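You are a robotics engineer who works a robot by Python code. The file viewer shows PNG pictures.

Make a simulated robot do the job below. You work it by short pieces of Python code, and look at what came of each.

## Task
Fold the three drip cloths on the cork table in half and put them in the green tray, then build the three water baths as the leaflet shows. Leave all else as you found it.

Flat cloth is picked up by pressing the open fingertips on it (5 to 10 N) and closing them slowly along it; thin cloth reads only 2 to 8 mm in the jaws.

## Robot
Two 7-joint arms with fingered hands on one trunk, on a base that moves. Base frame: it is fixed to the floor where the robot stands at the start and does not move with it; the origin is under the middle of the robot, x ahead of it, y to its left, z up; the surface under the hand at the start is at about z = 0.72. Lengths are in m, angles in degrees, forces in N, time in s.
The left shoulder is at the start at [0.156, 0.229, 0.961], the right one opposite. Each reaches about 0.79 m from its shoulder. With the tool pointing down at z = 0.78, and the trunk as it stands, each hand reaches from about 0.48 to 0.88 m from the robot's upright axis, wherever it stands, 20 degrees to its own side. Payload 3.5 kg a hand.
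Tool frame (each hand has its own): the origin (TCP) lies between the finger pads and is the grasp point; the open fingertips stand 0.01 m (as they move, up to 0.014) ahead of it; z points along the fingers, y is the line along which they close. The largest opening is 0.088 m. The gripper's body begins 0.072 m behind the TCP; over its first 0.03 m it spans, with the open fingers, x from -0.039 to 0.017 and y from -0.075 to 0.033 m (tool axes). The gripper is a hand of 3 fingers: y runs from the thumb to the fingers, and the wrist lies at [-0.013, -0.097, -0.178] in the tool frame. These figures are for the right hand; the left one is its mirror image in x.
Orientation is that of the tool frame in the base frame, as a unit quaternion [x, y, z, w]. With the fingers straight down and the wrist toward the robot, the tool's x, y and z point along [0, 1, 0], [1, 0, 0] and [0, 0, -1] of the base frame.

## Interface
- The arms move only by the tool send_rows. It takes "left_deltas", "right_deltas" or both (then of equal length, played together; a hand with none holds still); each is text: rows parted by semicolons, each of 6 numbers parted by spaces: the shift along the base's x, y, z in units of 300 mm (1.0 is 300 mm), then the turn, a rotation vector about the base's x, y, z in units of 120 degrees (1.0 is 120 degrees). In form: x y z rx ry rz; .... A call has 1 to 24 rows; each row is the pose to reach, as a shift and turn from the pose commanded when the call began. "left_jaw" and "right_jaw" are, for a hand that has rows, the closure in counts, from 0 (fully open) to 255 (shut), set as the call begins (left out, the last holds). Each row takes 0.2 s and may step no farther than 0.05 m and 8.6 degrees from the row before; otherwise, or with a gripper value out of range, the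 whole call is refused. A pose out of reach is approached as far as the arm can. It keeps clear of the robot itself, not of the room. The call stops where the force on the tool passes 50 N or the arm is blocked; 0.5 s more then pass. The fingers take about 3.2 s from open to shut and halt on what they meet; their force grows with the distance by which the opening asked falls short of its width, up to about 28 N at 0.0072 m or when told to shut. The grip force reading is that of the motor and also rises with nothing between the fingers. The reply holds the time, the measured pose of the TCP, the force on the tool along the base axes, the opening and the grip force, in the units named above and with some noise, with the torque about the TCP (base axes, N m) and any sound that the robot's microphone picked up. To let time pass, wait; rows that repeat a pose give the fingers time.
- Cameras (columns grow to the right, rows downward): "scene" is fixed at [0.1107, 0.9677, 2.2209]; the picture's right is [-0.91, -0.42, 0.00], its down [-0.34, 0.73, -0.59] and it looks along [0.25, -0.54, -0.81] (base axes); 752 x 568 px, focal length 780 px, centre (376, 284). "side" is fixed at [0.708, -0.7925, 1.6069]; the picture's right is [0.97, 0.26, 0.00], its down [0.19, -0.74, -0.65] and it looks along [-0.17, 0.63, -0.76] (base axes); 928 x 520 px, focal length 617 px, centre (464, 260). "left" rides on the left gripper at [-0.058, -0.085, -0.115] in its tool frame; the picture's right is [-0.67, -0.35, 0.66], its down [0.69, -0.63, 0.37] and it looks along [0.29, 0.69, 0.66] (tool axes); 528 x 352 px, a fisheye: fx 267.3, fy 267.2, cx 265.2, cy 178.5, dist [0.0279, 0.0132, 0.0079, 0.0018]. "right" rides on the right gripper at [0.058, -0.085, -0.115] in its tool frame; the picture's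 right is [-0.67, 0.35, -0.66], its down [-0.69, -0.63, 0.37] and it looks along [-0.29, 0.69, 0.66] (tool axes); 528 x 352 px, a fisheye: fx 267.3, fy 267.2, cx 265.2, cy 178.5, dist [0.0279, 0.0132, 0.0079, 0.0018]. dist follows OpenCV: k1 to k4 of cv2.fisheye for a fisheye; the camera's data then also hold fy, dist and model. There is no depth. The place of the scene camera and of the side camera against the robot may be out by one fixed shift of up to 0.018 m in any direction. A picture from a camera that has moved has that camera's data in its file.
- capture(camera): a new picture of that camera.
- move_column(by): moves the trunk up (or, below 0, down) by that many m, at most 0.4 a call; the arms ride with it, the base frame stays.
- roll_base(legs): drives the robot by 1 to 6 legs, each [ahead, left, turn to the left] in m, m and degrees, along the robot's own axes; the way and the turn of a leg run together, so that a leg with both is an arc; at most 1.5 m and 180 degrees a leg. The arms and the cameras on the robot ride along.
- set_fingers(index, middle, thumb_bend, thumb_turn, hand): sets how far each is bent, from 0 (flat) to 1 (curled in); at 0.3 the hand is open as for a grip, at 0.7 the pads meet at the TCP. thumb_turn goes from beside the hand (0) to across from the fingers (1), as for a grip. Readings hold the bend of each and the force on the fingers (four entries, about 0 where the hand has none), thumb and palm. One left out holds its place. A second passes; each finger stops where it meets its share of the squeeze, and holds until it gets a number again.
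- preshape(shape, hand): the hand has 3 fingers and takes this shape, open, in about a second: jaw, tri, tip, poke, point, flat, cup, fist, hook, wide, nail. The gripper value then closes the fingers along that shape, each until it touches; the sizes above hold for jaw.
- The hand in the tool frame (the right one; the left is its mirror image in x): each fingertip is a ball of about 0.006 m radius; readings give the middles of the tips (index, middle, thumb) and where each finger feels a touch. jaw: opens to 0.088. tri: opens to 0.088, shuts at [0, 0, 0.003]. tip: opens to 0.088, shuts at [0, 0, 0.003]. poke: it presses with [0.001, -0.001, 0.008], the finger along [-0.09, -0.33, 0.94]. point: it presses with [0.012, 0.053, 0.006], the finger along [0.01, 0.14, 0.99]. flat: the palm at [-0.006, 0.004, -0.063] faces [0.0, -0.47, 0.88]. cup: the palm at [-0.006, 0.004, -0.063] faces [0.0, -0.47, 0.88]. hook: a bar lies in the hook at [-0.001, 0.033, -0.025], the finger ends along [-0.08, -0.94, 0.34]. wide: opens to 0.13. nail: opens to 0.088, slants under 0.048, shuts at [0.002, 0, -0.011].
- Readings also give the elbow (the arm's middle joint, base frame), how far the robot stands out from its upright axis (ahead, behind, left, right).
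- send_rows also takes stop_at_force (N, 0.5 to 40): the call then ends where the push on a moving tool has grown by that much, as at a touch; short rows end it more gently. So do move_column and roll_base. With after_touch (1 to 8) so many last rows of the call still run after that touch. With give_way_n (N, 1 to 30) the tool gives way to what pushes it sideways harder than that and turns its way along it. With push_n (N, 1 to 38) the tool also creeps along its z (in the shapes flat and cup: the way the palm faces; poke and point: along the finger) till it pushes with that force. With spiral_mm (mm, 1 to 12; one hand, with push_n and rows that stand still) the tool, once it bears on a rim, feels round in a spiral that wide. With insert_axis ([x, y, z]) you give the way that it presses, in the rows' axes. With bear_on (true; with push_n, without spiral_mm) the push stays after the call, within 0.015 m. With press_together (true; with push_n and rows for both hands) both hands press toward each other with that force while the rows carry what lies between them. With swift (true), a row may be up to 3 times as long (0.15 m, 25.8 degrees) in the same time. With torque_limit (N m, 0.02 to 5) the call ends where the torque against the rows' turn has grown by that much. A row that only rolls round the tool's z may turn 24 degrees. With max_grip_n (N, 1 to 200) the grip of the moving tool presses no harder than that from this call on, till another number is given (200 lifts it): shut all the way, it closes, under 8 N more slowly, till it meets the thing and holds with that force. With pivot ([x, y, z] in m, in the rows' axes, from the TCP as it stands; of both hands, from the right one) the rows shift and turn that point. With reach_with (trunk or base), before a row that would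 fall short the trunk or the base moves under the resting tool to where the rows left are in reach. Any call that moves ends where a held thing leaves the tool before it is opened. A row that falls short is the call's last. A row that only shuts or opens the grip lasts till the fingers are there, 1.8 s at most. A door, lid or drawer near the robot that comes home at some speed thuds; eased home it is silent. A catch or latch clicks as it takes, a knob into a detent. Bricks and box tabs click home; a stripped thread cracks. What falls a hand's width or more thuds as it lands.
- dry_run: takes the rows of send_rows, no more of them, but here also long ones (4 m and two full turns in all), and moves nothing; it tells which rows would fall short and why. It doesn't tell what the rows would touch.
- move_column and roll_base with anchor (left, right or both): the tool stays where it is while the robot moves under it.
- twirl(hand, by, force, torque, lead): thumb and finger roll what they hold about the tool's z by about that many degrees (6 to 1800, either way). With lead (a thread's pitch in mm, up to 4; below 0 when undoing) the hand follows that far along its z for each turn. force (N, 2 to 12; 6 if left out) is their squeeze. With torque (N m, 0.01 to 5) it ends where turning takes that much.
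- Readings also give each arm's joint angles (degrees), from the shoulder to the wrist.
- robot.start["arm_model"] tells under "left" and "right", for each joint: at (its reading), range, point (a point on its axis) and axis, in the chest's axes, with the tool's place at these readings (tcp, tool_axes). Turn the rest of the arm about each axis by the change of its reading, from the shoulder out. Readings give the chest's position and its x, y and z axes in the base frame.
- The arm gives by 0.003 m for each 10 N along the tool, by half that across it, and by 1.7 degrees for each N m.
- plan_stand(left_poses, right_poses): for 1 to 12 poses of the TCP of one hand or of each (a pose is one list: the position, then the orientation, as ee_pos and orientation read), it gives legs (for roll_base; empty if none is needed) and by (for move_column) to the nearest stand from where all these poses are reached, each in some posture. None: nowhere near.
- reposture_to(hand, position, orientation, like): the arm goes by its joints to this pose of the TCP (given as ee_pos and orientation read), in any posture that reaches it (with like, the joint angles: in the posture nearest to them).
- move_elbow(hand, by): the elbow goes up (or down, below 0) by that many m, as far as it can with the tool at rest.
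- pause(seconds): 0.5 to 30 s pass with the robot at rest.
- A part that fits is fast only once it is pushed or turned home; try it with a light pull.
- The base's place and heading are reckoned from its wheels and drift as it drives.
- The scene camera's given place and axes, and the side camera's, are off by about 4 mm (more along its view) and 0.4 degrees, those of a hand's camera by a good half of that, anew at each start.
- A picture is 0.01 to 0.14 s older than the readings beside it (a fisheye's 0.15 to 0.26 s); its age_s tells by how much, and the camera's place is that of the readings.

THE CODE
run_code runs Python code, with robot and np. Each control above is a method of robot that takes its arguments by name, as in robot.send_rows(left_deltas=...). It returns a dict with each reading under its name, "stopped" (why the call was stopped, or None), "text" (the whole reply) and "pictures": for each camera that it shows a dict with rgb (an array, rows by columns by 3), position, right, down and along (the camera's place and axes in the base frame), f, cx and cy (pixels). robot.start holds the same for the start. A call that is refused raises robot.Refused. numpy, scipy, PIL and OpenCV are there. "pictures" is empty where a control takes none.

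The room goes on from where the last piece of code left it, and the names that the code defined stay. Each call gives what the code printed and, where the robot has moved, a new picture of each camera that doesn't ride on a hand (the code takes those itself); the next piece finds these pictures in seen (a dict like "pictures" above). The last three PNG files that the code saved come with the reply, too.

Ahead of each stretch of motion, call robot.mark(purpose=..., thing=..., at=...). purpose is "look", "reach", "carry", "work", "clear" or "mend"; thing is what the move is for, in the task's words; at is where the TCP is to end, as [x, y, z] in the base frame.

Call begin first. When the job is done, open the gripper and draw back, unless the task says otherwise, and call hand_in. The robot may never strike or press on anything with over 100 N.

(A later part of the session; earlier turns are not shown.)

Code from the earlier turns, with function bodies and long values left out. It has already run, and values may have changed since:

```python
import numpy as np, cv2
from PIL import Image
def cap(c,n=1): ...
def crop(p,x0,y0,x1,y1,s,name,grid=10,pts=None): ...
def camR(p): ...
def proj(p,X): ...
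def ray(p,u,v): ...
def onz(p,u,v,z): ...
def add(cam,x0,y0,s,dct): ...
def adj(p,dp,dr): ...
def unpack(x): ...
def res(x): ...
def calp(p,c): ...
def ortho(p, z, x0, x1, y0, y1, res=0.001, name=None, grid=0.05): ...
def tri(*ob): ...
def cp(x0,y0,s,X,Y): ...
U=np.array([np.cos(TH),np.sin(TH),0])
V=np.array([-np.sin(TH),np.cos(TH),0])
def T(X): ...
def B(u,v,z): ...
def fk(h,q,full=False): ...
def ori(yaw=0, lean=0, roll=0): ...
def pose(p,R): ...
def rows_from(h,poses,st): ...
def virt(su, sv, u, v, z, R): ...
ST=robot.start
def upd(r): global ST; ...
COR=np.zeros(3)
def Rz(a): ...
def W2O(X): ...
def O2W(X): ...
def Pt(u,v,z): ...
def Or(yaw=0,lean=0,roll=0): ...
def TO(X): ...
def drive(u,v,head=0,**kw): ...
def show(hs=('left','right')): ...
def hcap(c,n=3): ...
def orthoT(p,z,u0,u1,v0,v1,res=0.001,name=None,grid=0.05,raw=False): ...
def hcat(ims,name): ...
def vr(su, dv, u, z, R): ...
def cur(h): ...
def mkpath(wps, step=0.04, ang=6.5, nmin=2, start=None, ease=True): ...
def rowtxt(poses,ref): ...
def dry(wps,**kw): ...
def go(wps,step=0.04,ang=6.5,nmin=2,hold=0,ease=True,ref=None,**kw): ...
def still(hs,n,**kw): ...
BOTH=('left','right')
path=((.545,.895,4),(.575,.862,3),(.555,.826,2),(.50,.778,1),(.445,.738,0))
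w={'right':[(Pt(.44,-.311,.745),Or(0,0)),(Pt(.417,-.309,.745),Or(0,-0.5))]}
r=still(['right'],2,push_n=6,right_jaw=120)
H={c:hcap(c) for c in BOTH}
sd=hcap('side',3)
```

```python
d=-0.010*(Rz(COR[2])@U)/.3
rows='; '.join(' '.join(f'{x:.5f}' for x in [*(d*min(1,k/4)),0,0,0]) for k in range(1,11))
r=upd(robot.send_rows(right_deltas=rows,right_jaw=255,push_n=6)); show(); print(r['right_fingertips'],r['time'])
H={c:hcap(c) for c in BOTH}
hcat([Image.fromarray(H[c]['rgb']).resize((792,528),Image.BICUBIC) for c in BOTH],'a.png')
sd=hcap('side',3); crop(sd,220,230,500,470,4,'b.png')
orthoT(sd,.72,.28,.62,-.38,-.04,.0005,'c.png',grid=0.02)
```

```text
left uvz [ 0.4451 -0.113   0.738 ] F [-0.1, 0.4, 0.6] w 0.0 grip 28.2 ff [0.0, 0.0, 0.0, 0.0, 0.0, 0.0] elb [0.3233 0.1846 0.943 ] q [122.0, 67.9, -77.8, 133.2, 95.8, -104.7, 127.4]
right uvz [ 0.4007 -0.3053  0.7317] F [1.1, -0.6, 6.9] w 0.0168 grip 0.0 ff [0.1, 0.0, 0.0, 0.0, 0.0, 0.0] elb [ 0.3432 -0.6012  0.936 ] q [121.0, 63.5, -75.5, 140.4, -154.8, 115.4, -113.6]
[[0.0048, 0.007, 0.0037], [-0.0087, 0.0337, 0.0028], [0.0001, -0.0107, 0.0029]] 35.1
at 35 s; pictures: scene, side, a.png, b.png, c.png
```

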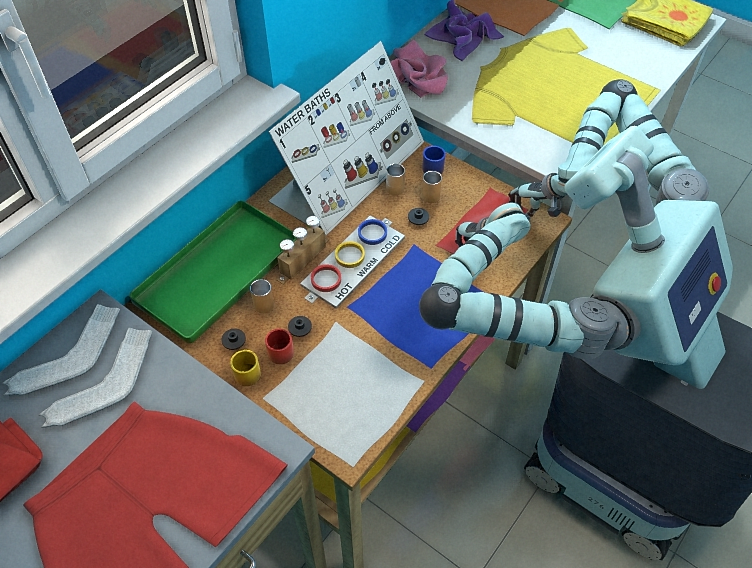

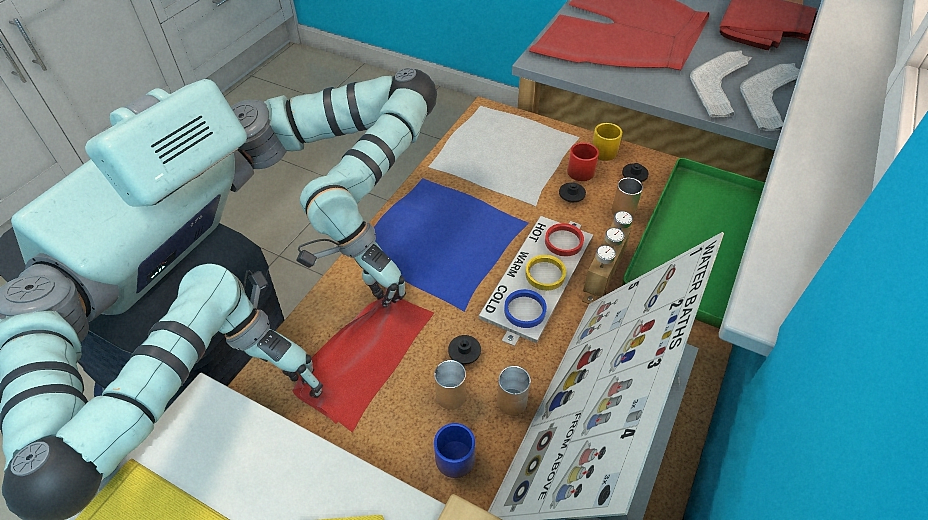

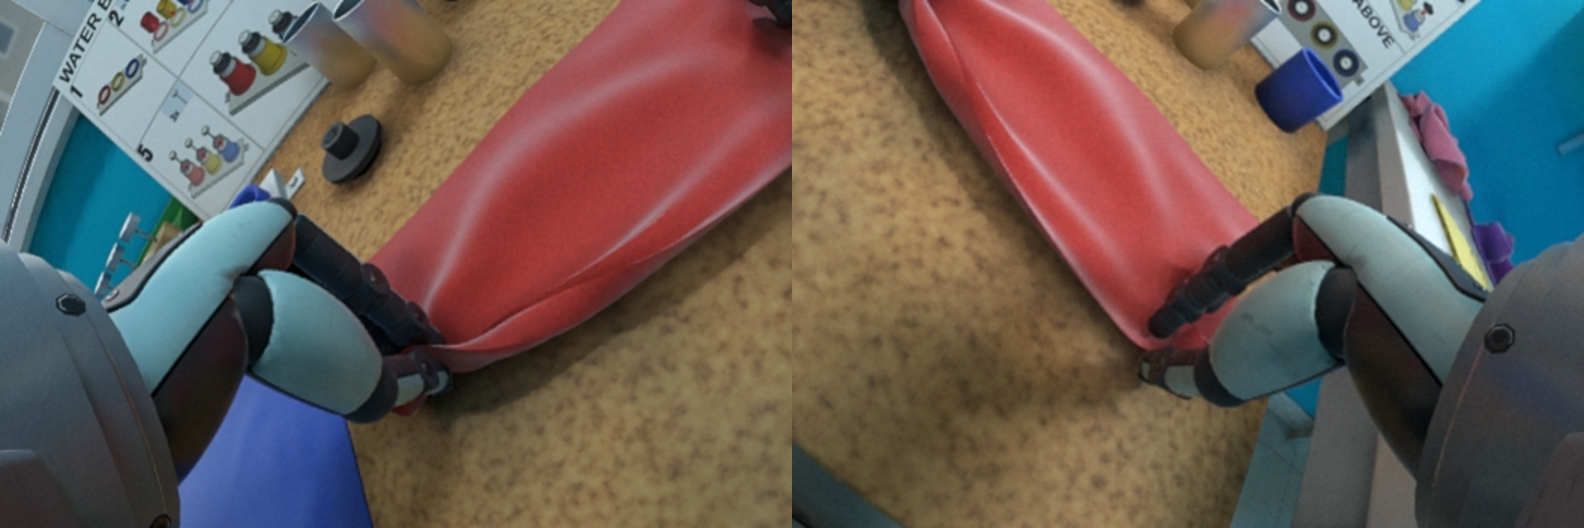

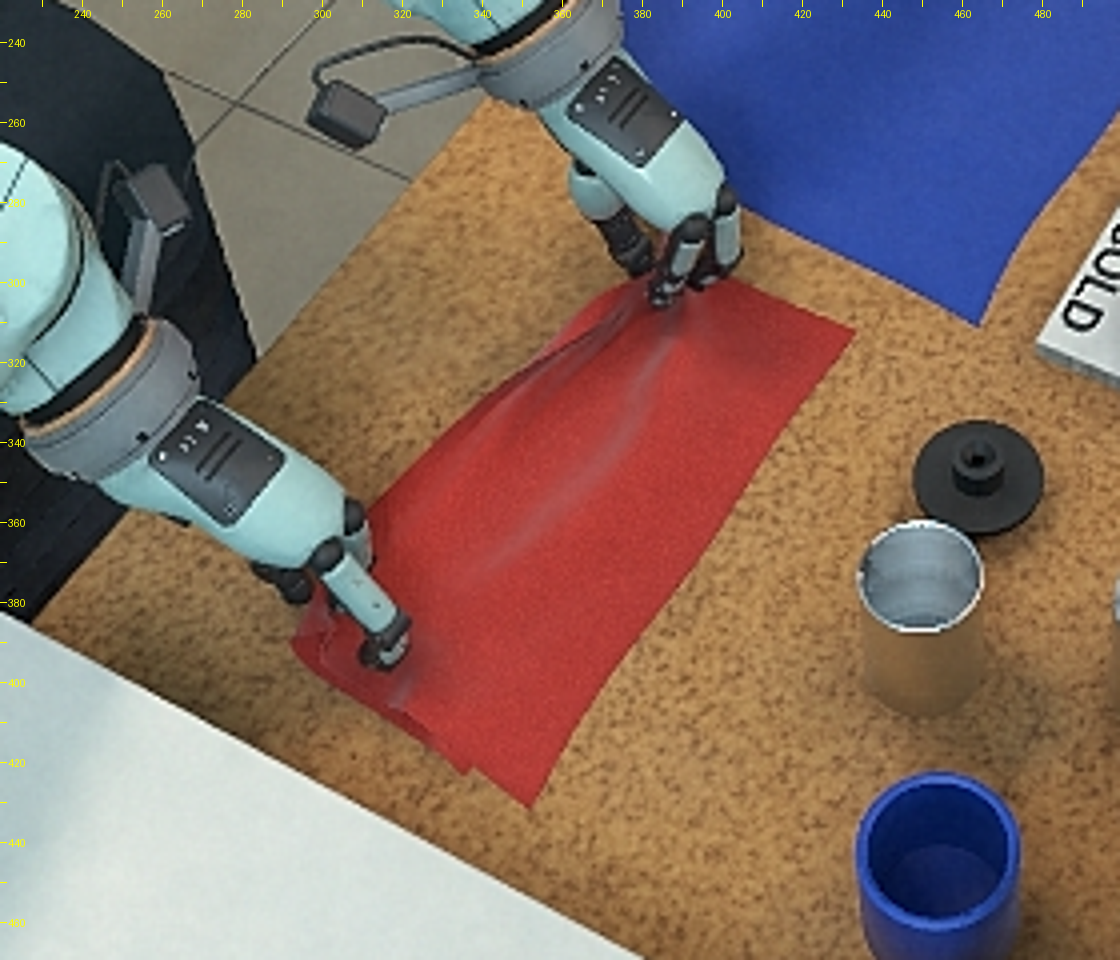

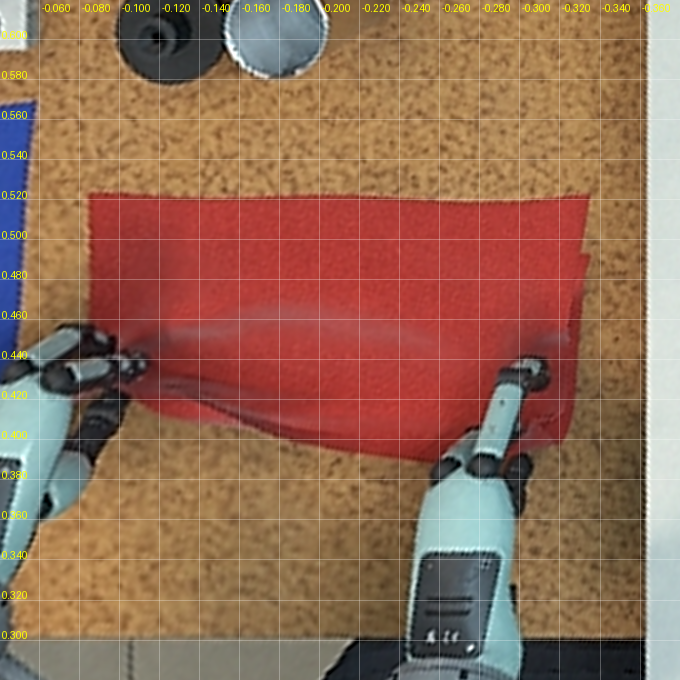

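```python
r=still(['right'],5,push_n=3,right_jaw=255); show(['right']); print(r['right_fingertips'],r['right_bend'],r['time'])
H={c:hcap(c) for c in BOTH}
hcat([Image.fromarray(H[c]['rgb']).resize((792,528),Image.BICUBIC) for c in BOTH],'a.png')
sd=hcap('side',3); crop(sd,220,230,500,470,4,'b.png')
orthoT(sd,.72,.28,.62,-.38,-.04,.0005,'c.png',grid=0.02)
```

```text
STOPPED: stopped in row 3 (right hand): the held thing left the tool; the commanded pose is now the measured one
right uvz [ 0.4004 -0.3058  0.7321] F [0.5, 0.2, 3.8] w 0.0 grip 0.1 ff [0.0, 0.0, 0.0, 0.0, 0.0, 0.0] elb [ 0.3425 -0.6024  0.936 ] q [121.1, 63.6, -75.3, 140.4, -154.5, 115.4, -113.7]
[[0.0053, -0.0035, 0.0011], [-0.009, 0.0173, 0.0027], [-0.0038, 0.0025, 0.0015]] [0.73, 0.59, 0.7, 1.0] 36.5
at 36 s; pictures: scene, side, a.png, b.png, c.png
```

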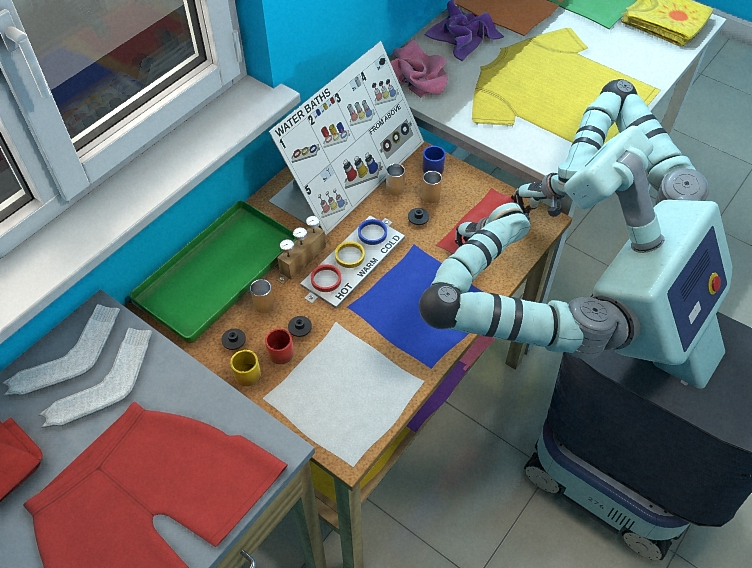

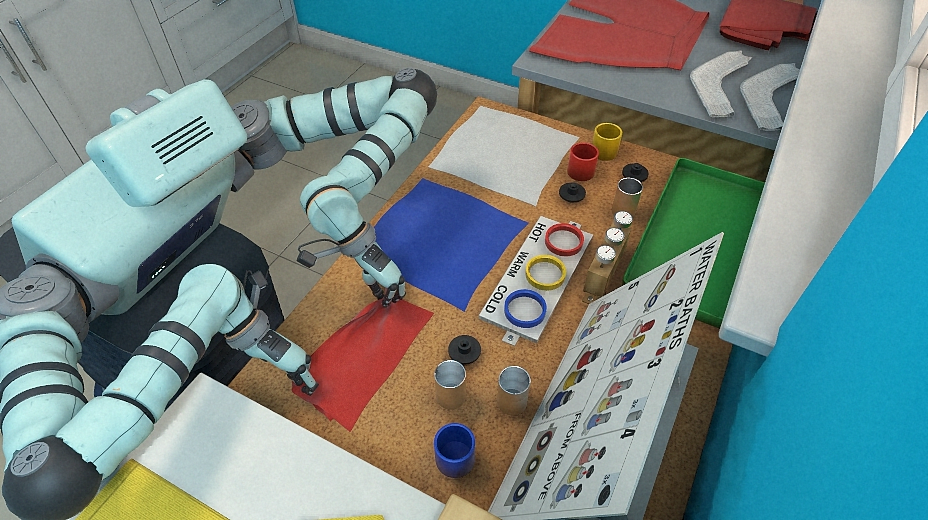

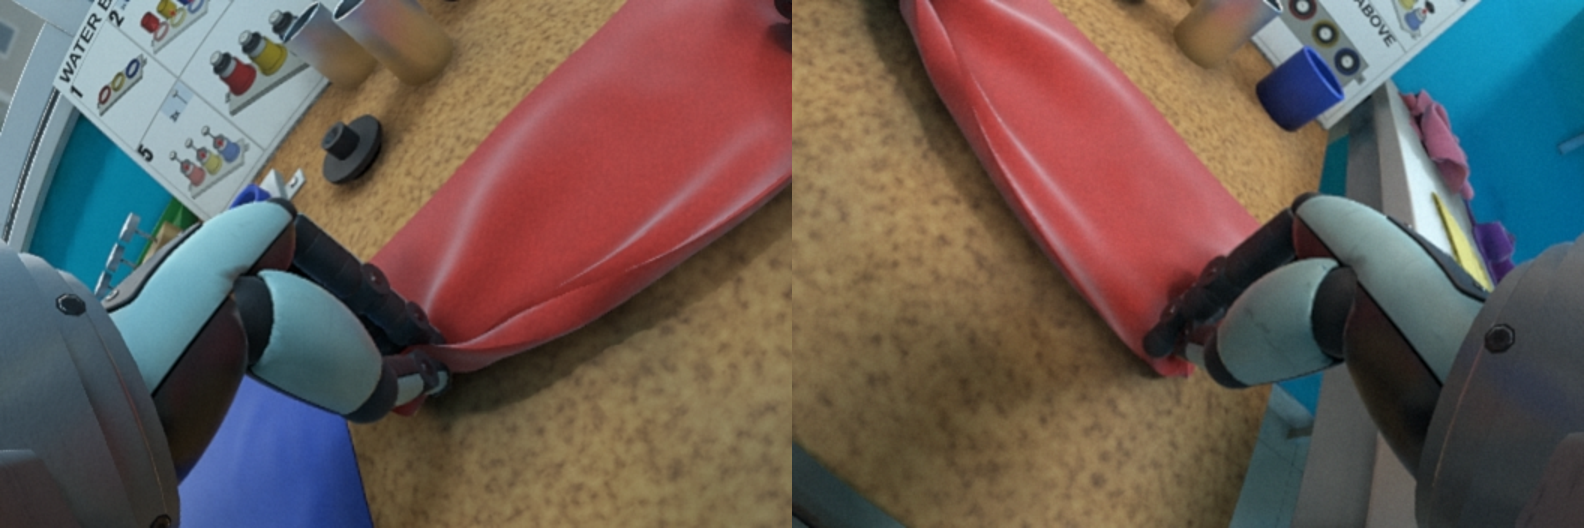

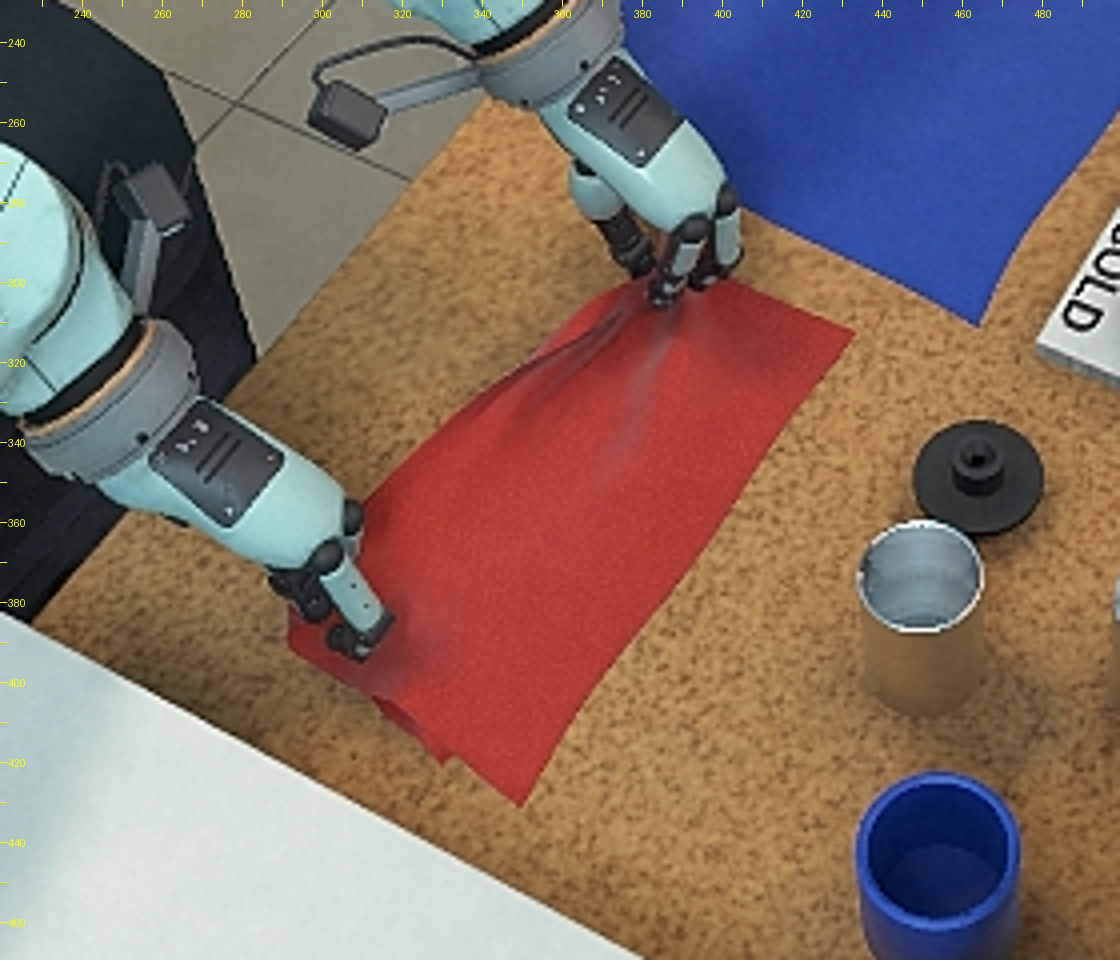

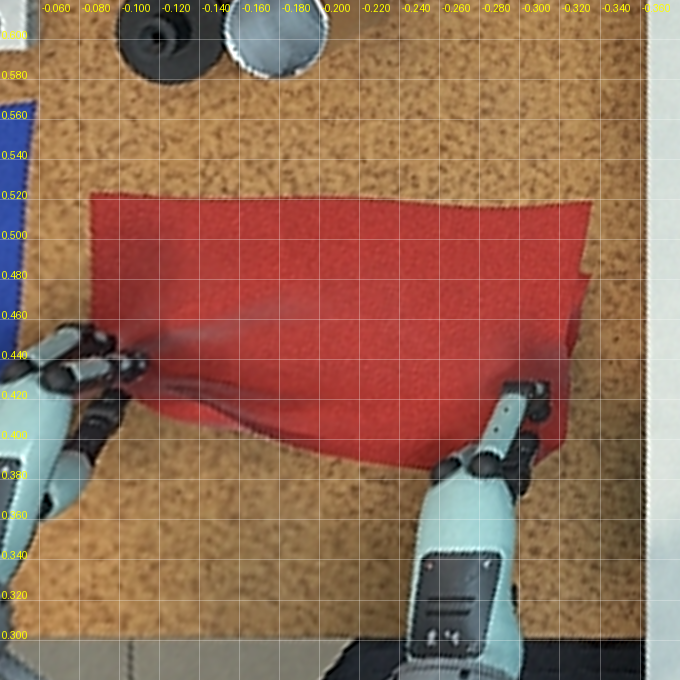

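```python
go({'right':[(Pt(.402,-.306,.747),Or(0,.5))]},nmin=2)
go({'right':[(Pt(.415,-.306,.747),Or(0,1.7))]},nmin=10,right_jaw=35)
go({'right':[(Pt(.415,-.306,.733),Or(0,1.7))]},nmin=3)
r=still(['right'],7,push_n=6); show(['right']); print(np.array(r['right_torque'])@V, r['right_fingertips'])
def tipz(h):
    p,R=cur(h); return np.round([TO(p+R@np.array(t)) for t in ST[h+'_fingertips']],4)
print(tipz('right'))
H={c:hcap(c) for c in BOTH}
hcat([Image.fromarray(H[c]['rgb']).resize((792,528),Image.BICUBIC) for c in BOTH],'a.png')
sd=hcap('side',3); crop(sd,220,230,500,470,4,'b.png')
orthoT(sd,.72,.28,.62,-.38,-.04,.0005,'c.png',grid=0.02)
```

```text
right uvz [ 0.4152 -0.3064  0.7296] F [-2.1, -0.6, 5.4] w 0.0745 grip 0.1 ff [0.0, 0.0, 0.1, 0.0, 1.4, 0.0] elb [ 0.3425 -0.6024  0.935 ] q [121.1, 63.6, -77.4, 139.3, -158.0, 114.0, -113.5]
-0.1453658951670993 [[0.005, 0.0442, 0.0032], [-0.0088, 0.0441, 0.0022], [0.0003, -0.0451, 0.003]]
[[ 0.4595 -0.3015  0.728 ]
 [ 0.4593 -0.3153  0.729 ]
 [ 0.3702 -0.3061  0.725 ]]
at 42 s; pictures: scene, side, a.png, b.png, c.png
```

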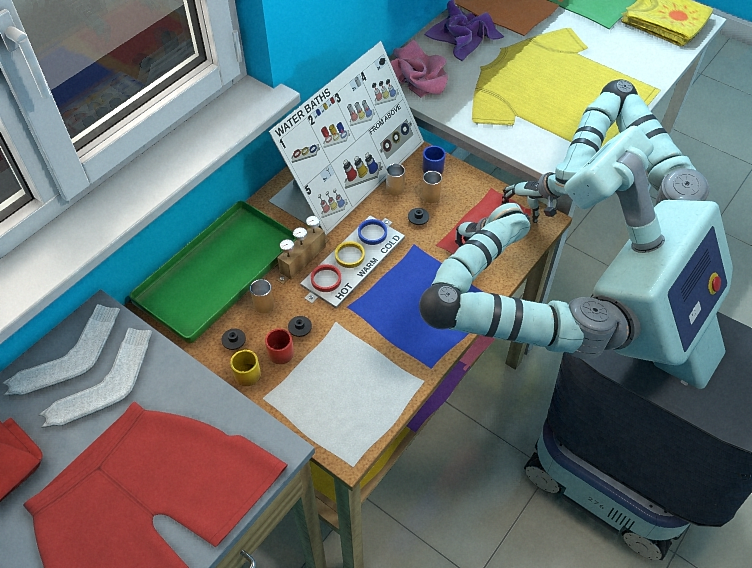

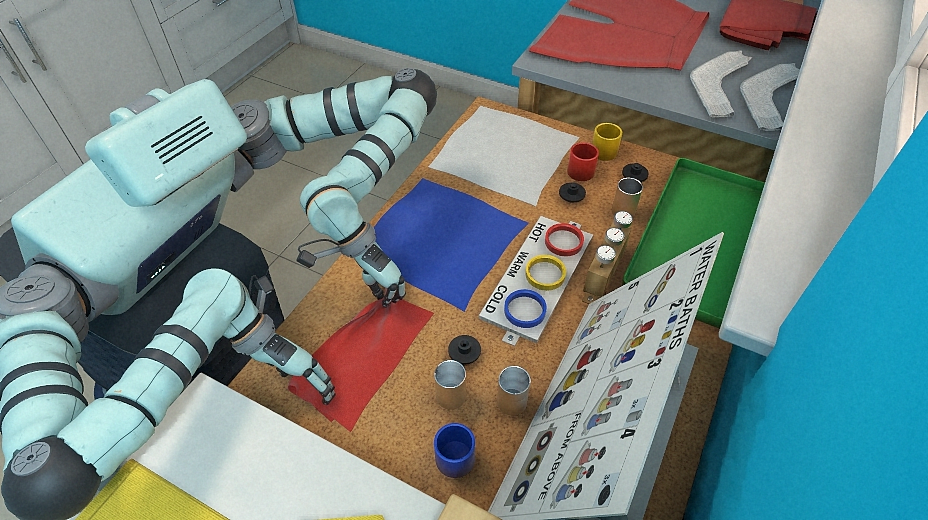

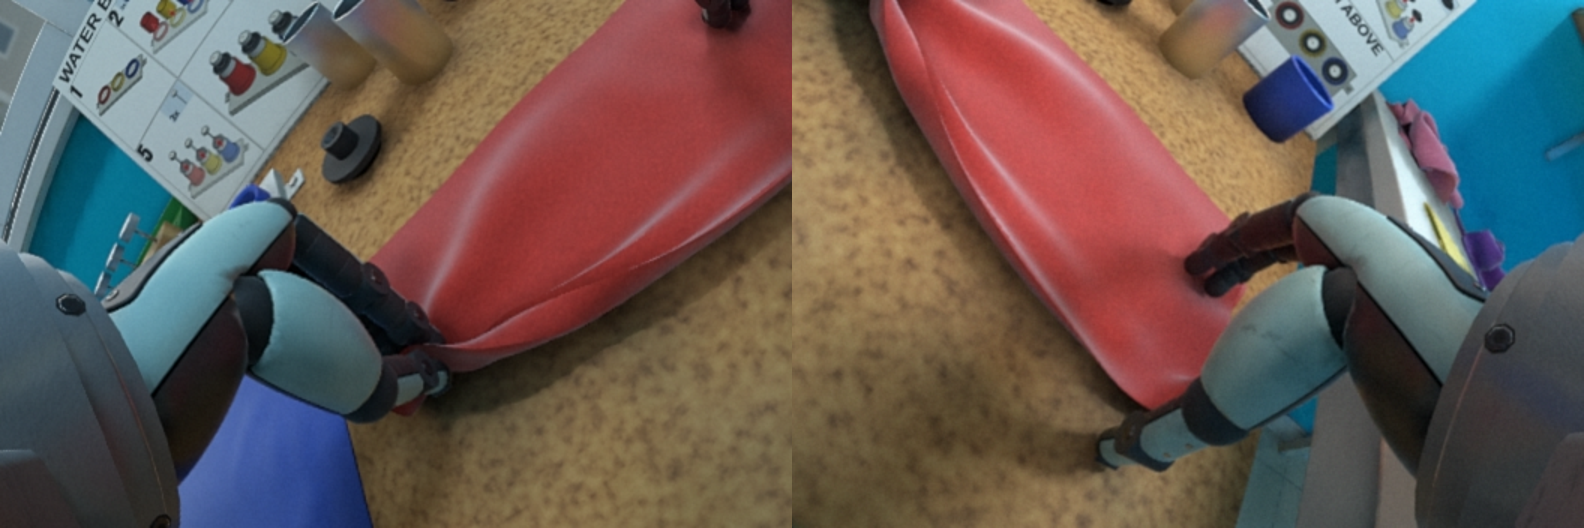

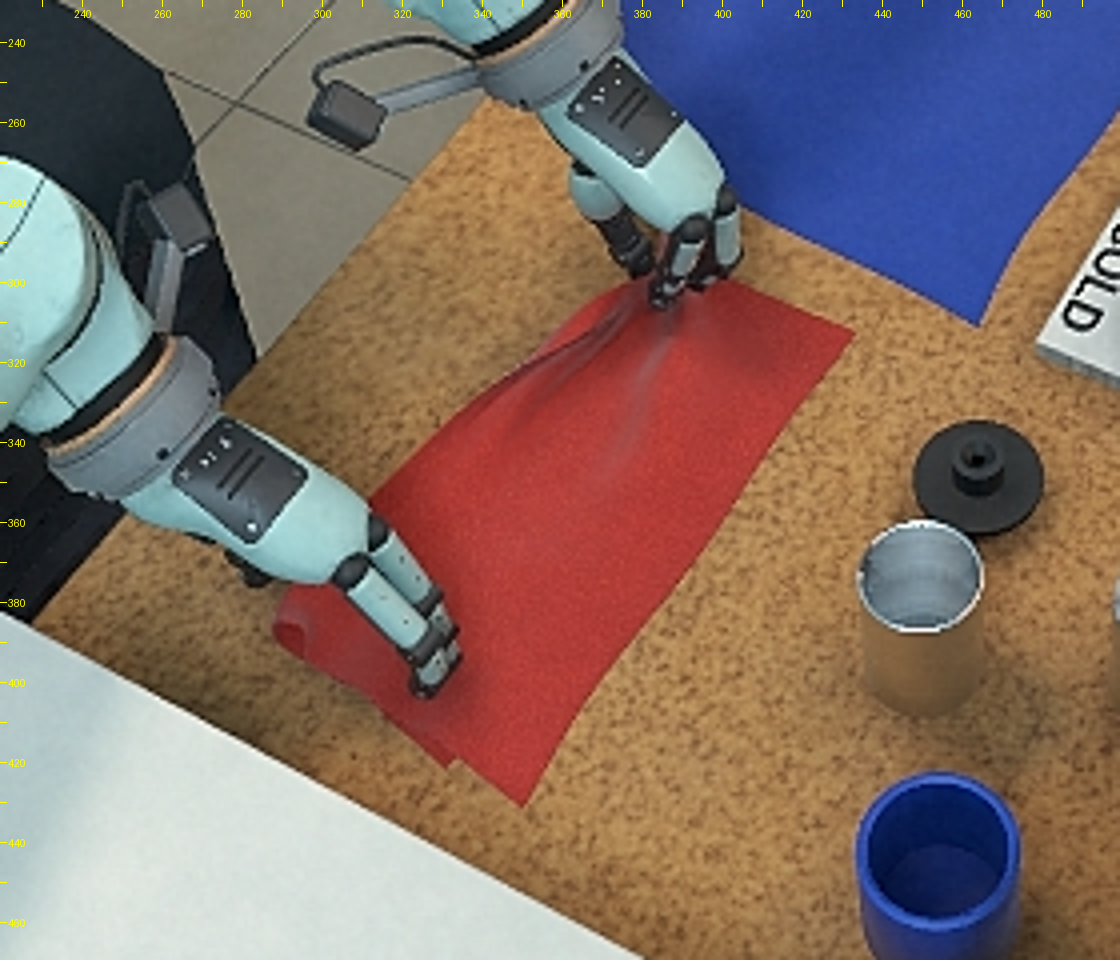

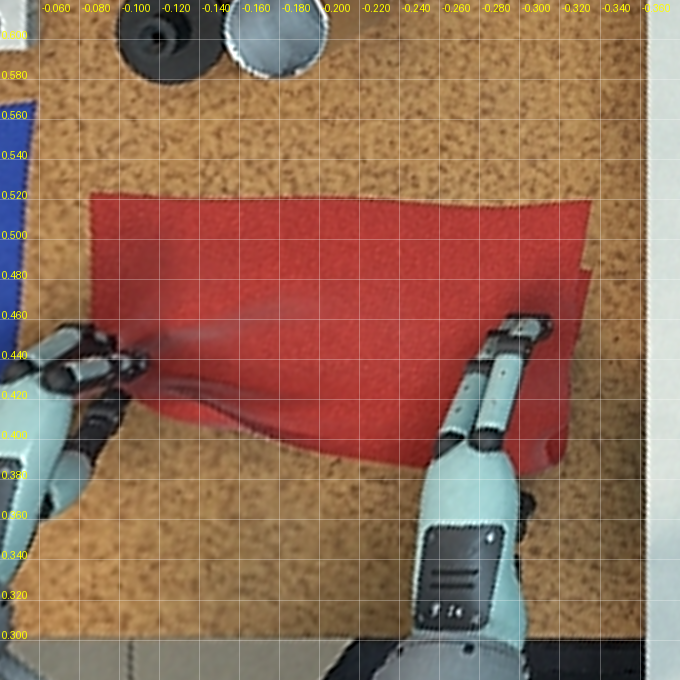

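```python
r=still(['right'],8,push_n=5,right_jaw=255); show(['right']); print(r['right_fingertips'],r['right_bend'],r['time'])
H={c:hcap(c) for c in BOTH}
hcat([Image.fromarray(H[c]['rgb']).resize((792,528),Image.BICUBIC) for c in BOTH],'a.png')
sd=hcap('side',3); crop(sd,220,230,500,470,4,'b.png')
orthoT(sd,.72,.28,.62,-.38,-.04,.0005,'c.png',grid=0.02)
```

```text
right uvz [ 0.4152 -0.3056  0.7309] F [-0.8, 1.9, 6.0] w 0.0 grip 28.1 ff [0.1, 0.1, 0.0, 0.1, 0.7, 0.0] elb [ 0.3425 -0.6024  0.936 ] q [121.2, 63.7, -77.3, 139.3, -157.6, 113.8, -113.6]
[[0.0059, 0.0024, 0.0029], [-0.0117, 0.0055, 0.0026], [-0.0009, -0.0088, 0.0031]] [0.7, 0.71, 0.69, 1.0] 47.8
at 48 s; pictures: scene, side, a.png, b.png, c.png
```

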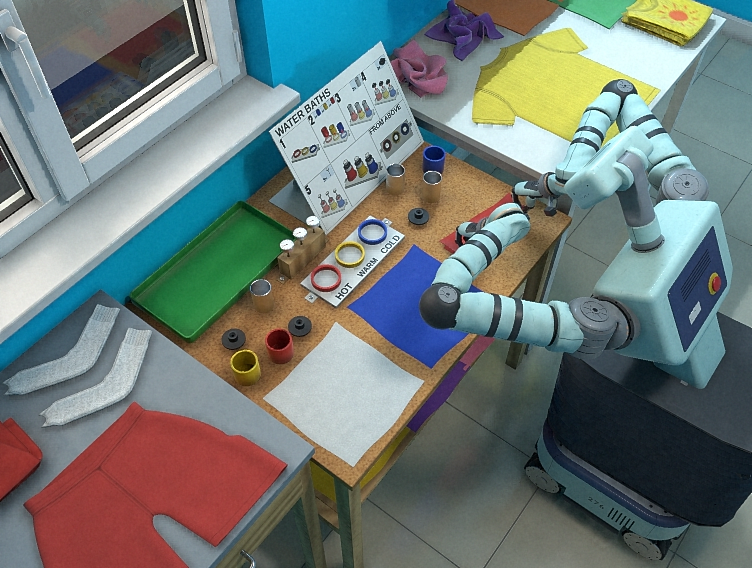

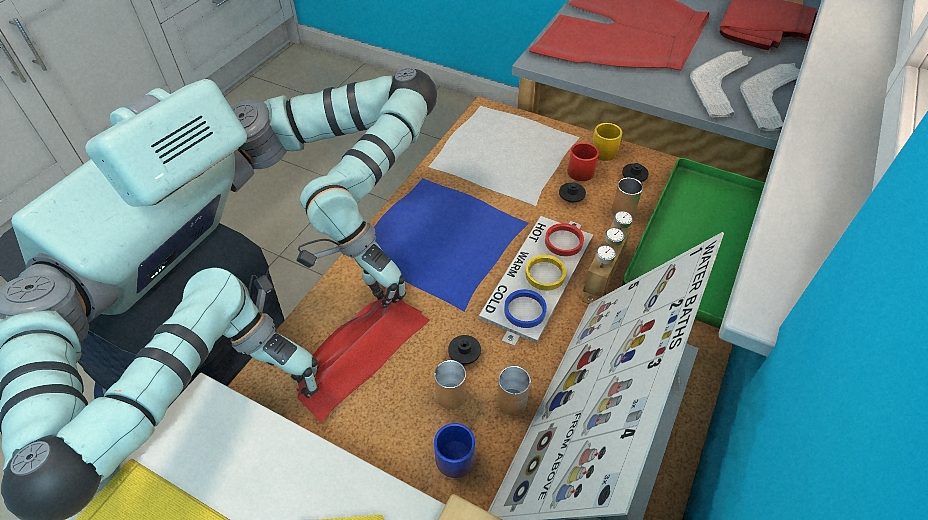

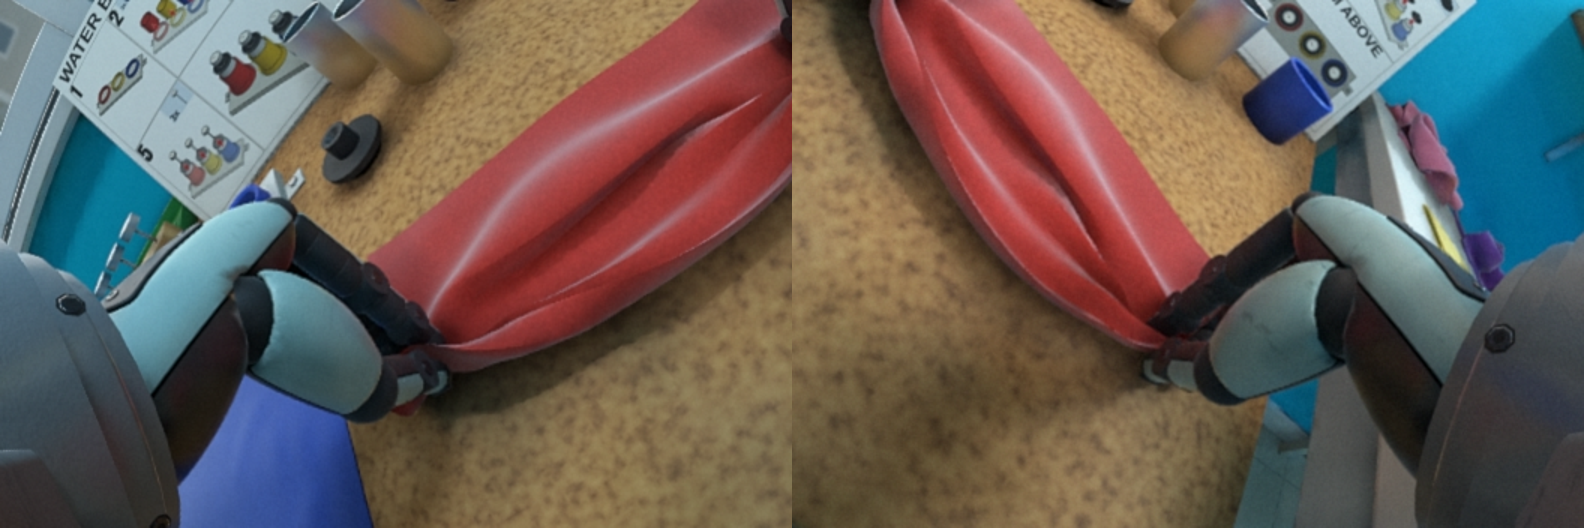

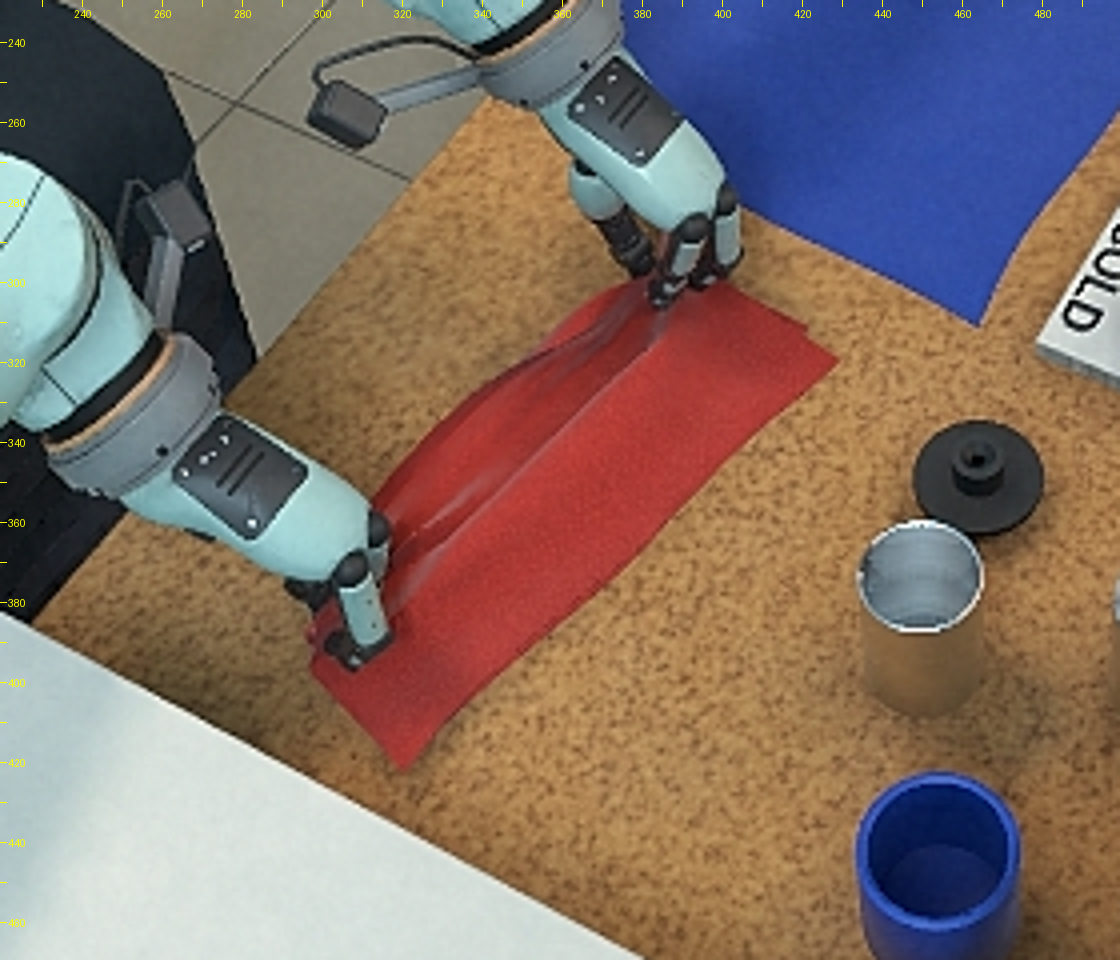

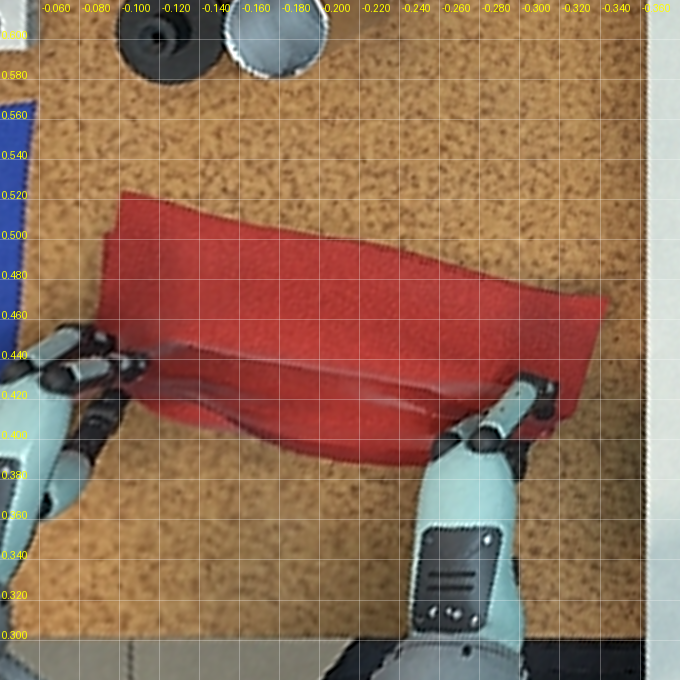

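```python
w={'left':[(Pt(.462,-.114,.80),Or(0,1.5)),(Pt(.49,-.114,.91),Or(0,5))],'right':[(Pt(.452,-.309,.798),Or(0,2)),(Pt(.49,-.310,.91),Or(0,5))]}
if dry(w):
    robot.mark(purpose='carry',thing='red drip cloth',at=Pt(.87,.24,.75).tolist())
    go(w,step=0.02); show()
    H={c:hcap(c) for c in BOTH}
    hcat([Image.fromarray(H[c]['rgb']).resize((792,528),Image.BICUBIC) for c in BOTH],'a.png')
    sd=hcap('side',3);crop(sd,220,150,500,420,4,'b.png')
```

```text
dry 6 rows: every row is in reach
left uvz [ 0.49   -0.1143  0.9097] F [0.2, -1.0, -1.5] w 0.0 grip 28.2 ff [0.1, 0.0, 0.0, 0.0, 0.0, 0.0] elb [0.3052 0.1692 1.017 ] q [140.4, 68.1, -70.9, 114.1, 116.6, -112.3, 113.1]
right uvz [ 0.49   -0.3104  0.9086] F [0.7, 0.5, -1.5] w 0.0 grip 28.2 ff [0.0, 0.0, 0.0, 0.0, 0.0, 0.1] elb [ 0.3157 -0.5971  1.017 ] q [140.4, 66.4, -70.6, 114.0, -138.6, 114.1, -139.5]
at 51 s; pictures: scene, side, a.png, b.png
```

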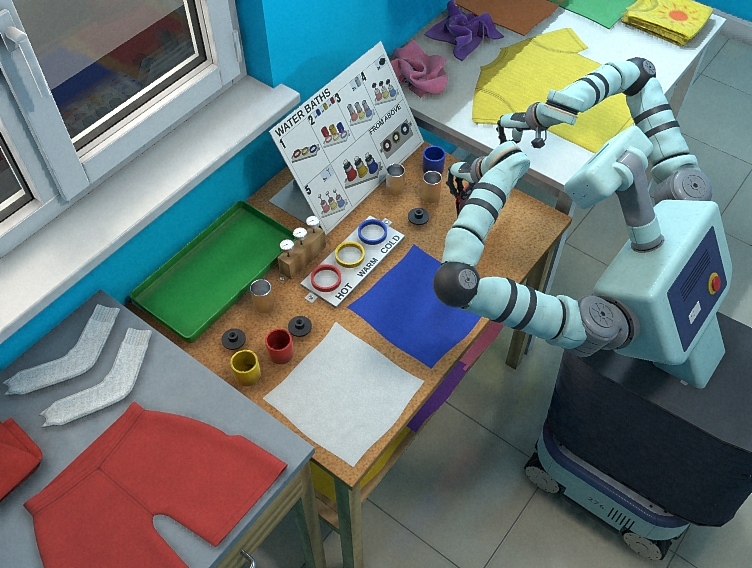

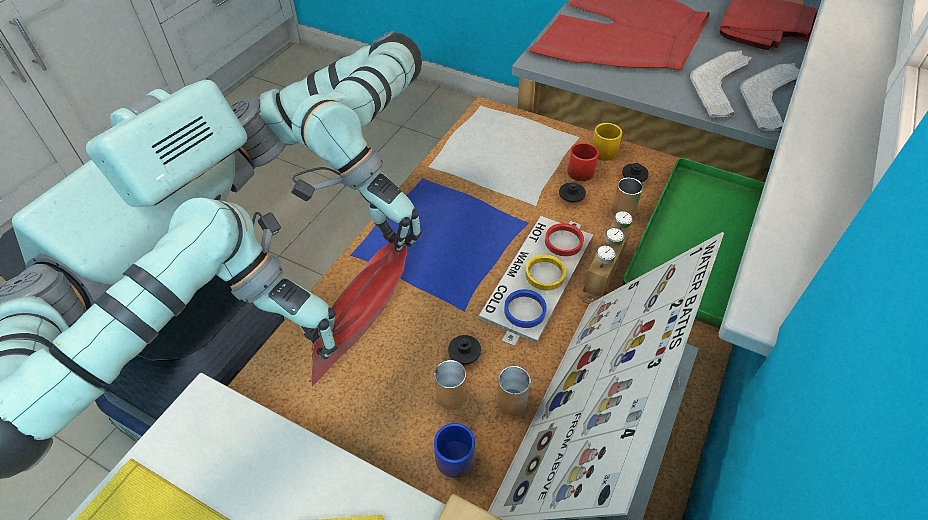

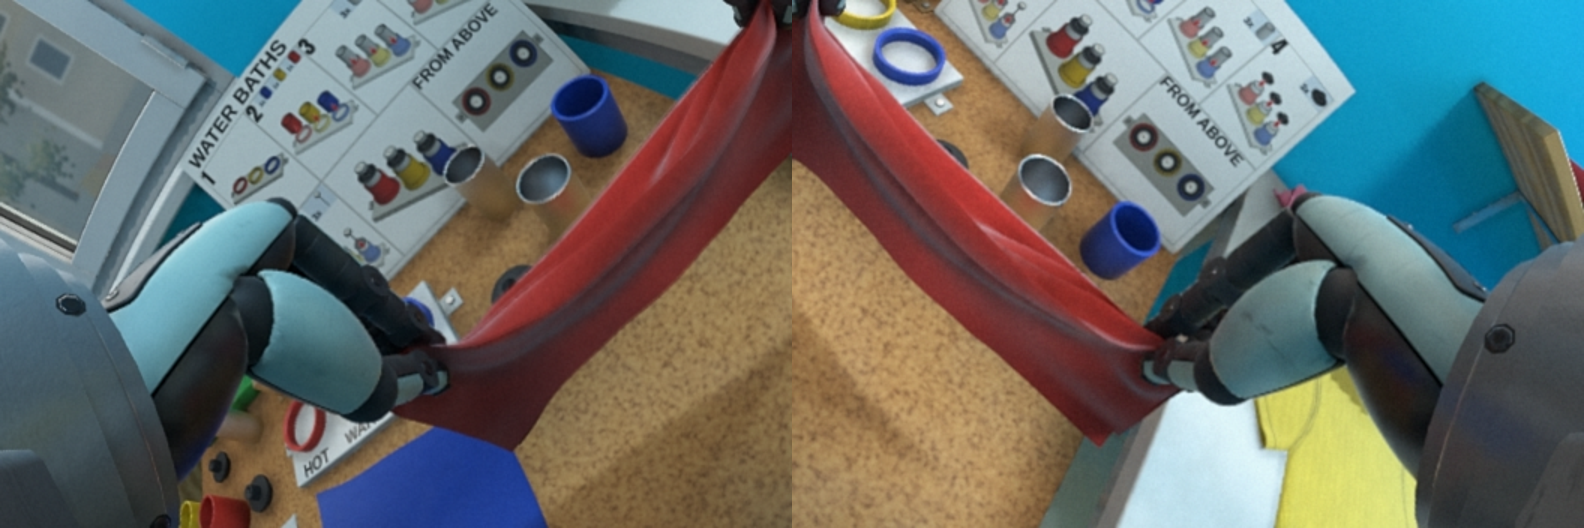

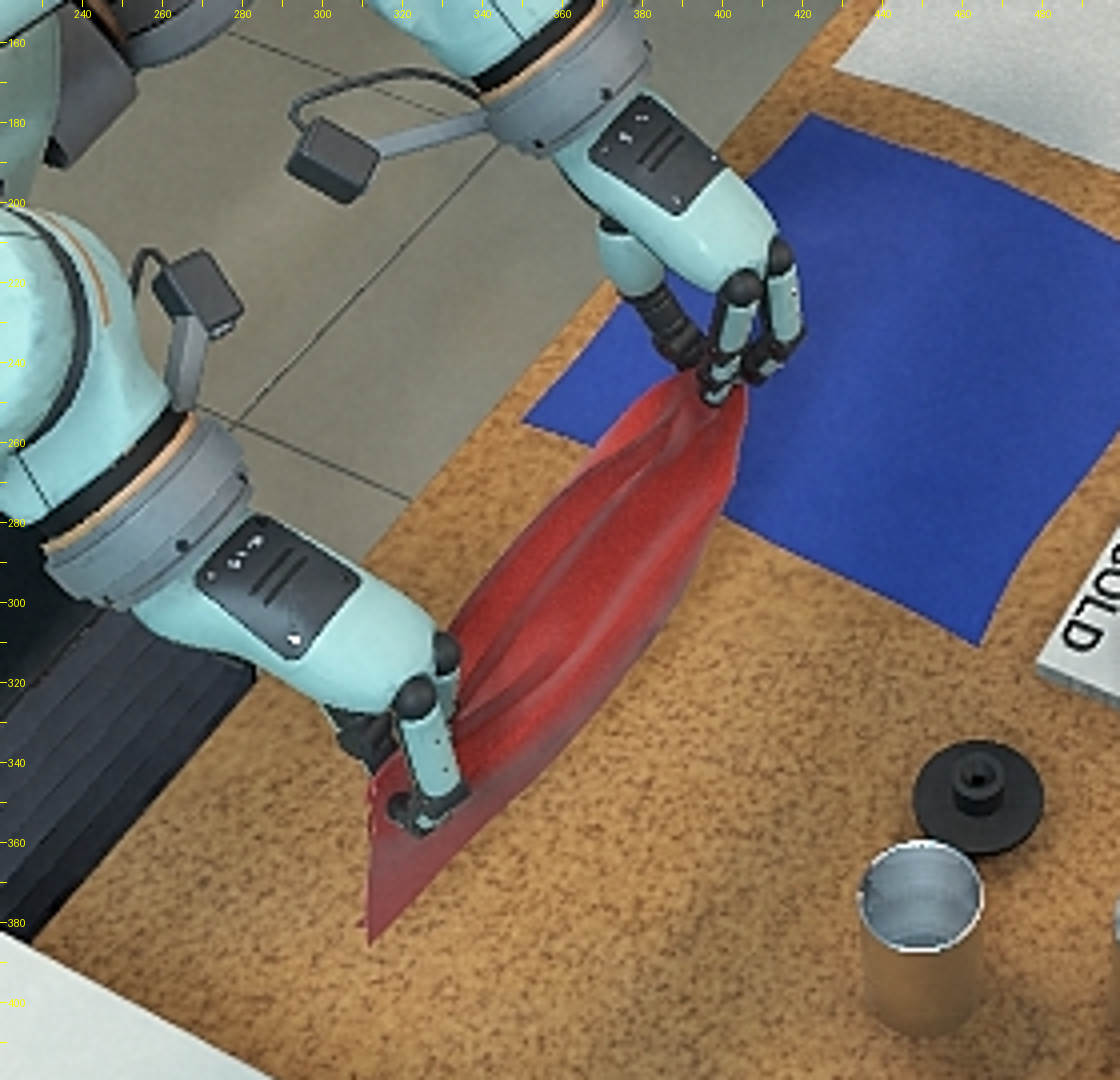

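```python
r=drive(0.032,0.345); show(); print(r['time'])
H={c:hcap(c) for c in BOTH}
hcat([Image.fromarray(H[c]['rgb']).resize((792,528),Image.BICUBIC) for c in BOTH],'a.png')
hcat([orthoT(H[c],.747,.6,1.05,0.0,.6,.00075) for c in BOTH],'b.png')
for ln,ut in [(30,.95),(33,.96),(36,.965)]:
    path=((.70,.92,10),(.79,.915,20),(.88,.885,ln-3),(ut,.825,ln),(ut-.012,.80,ln-3),(.90,.765,18),(.87,.745,10))
    print(ln,ut); dry({h:[(Pt(u,.345+s*.098,z),Or(0,l)) for u,z,l in path] for h,s in (('left',1),('right',-1))})
```

```text
stand [0.0321 0.3566] 0.48
left uvz [0.6264 0.4634 0.9094] F [-0.4, 0.0, -0.7] w 0.0 grip 27.9 ff [0.1, 0.0, 0.1, 0.1, 0.1, 0.0] elb [0.4407 0.7471 1.016 ] q [140.3, 68.2, -70.8, 114.4, 116.1, -112.1, 113.3]
right uvz [0.6265 0.2677 0.908 ] F [-0.9, 0.5, 0.6] w 0.0 grip 27.9 ff [0.0, 0.1, 0.1, 0.1, 0.0, 0.1] elb [ 0.4523 -0.0201  1.017 ] q [140.3, 66.4, -70.6, 114.1, -138.7, 114.1, -139.4]
54.1
30 0.95
dry 14 rows: every row is in reach
33 0.96
dry 14 rows: every row is in reach
36 0.965
dry 15 rows: every row is in reach
at 54 s; pictures: scene, side, a.png, b.png
```

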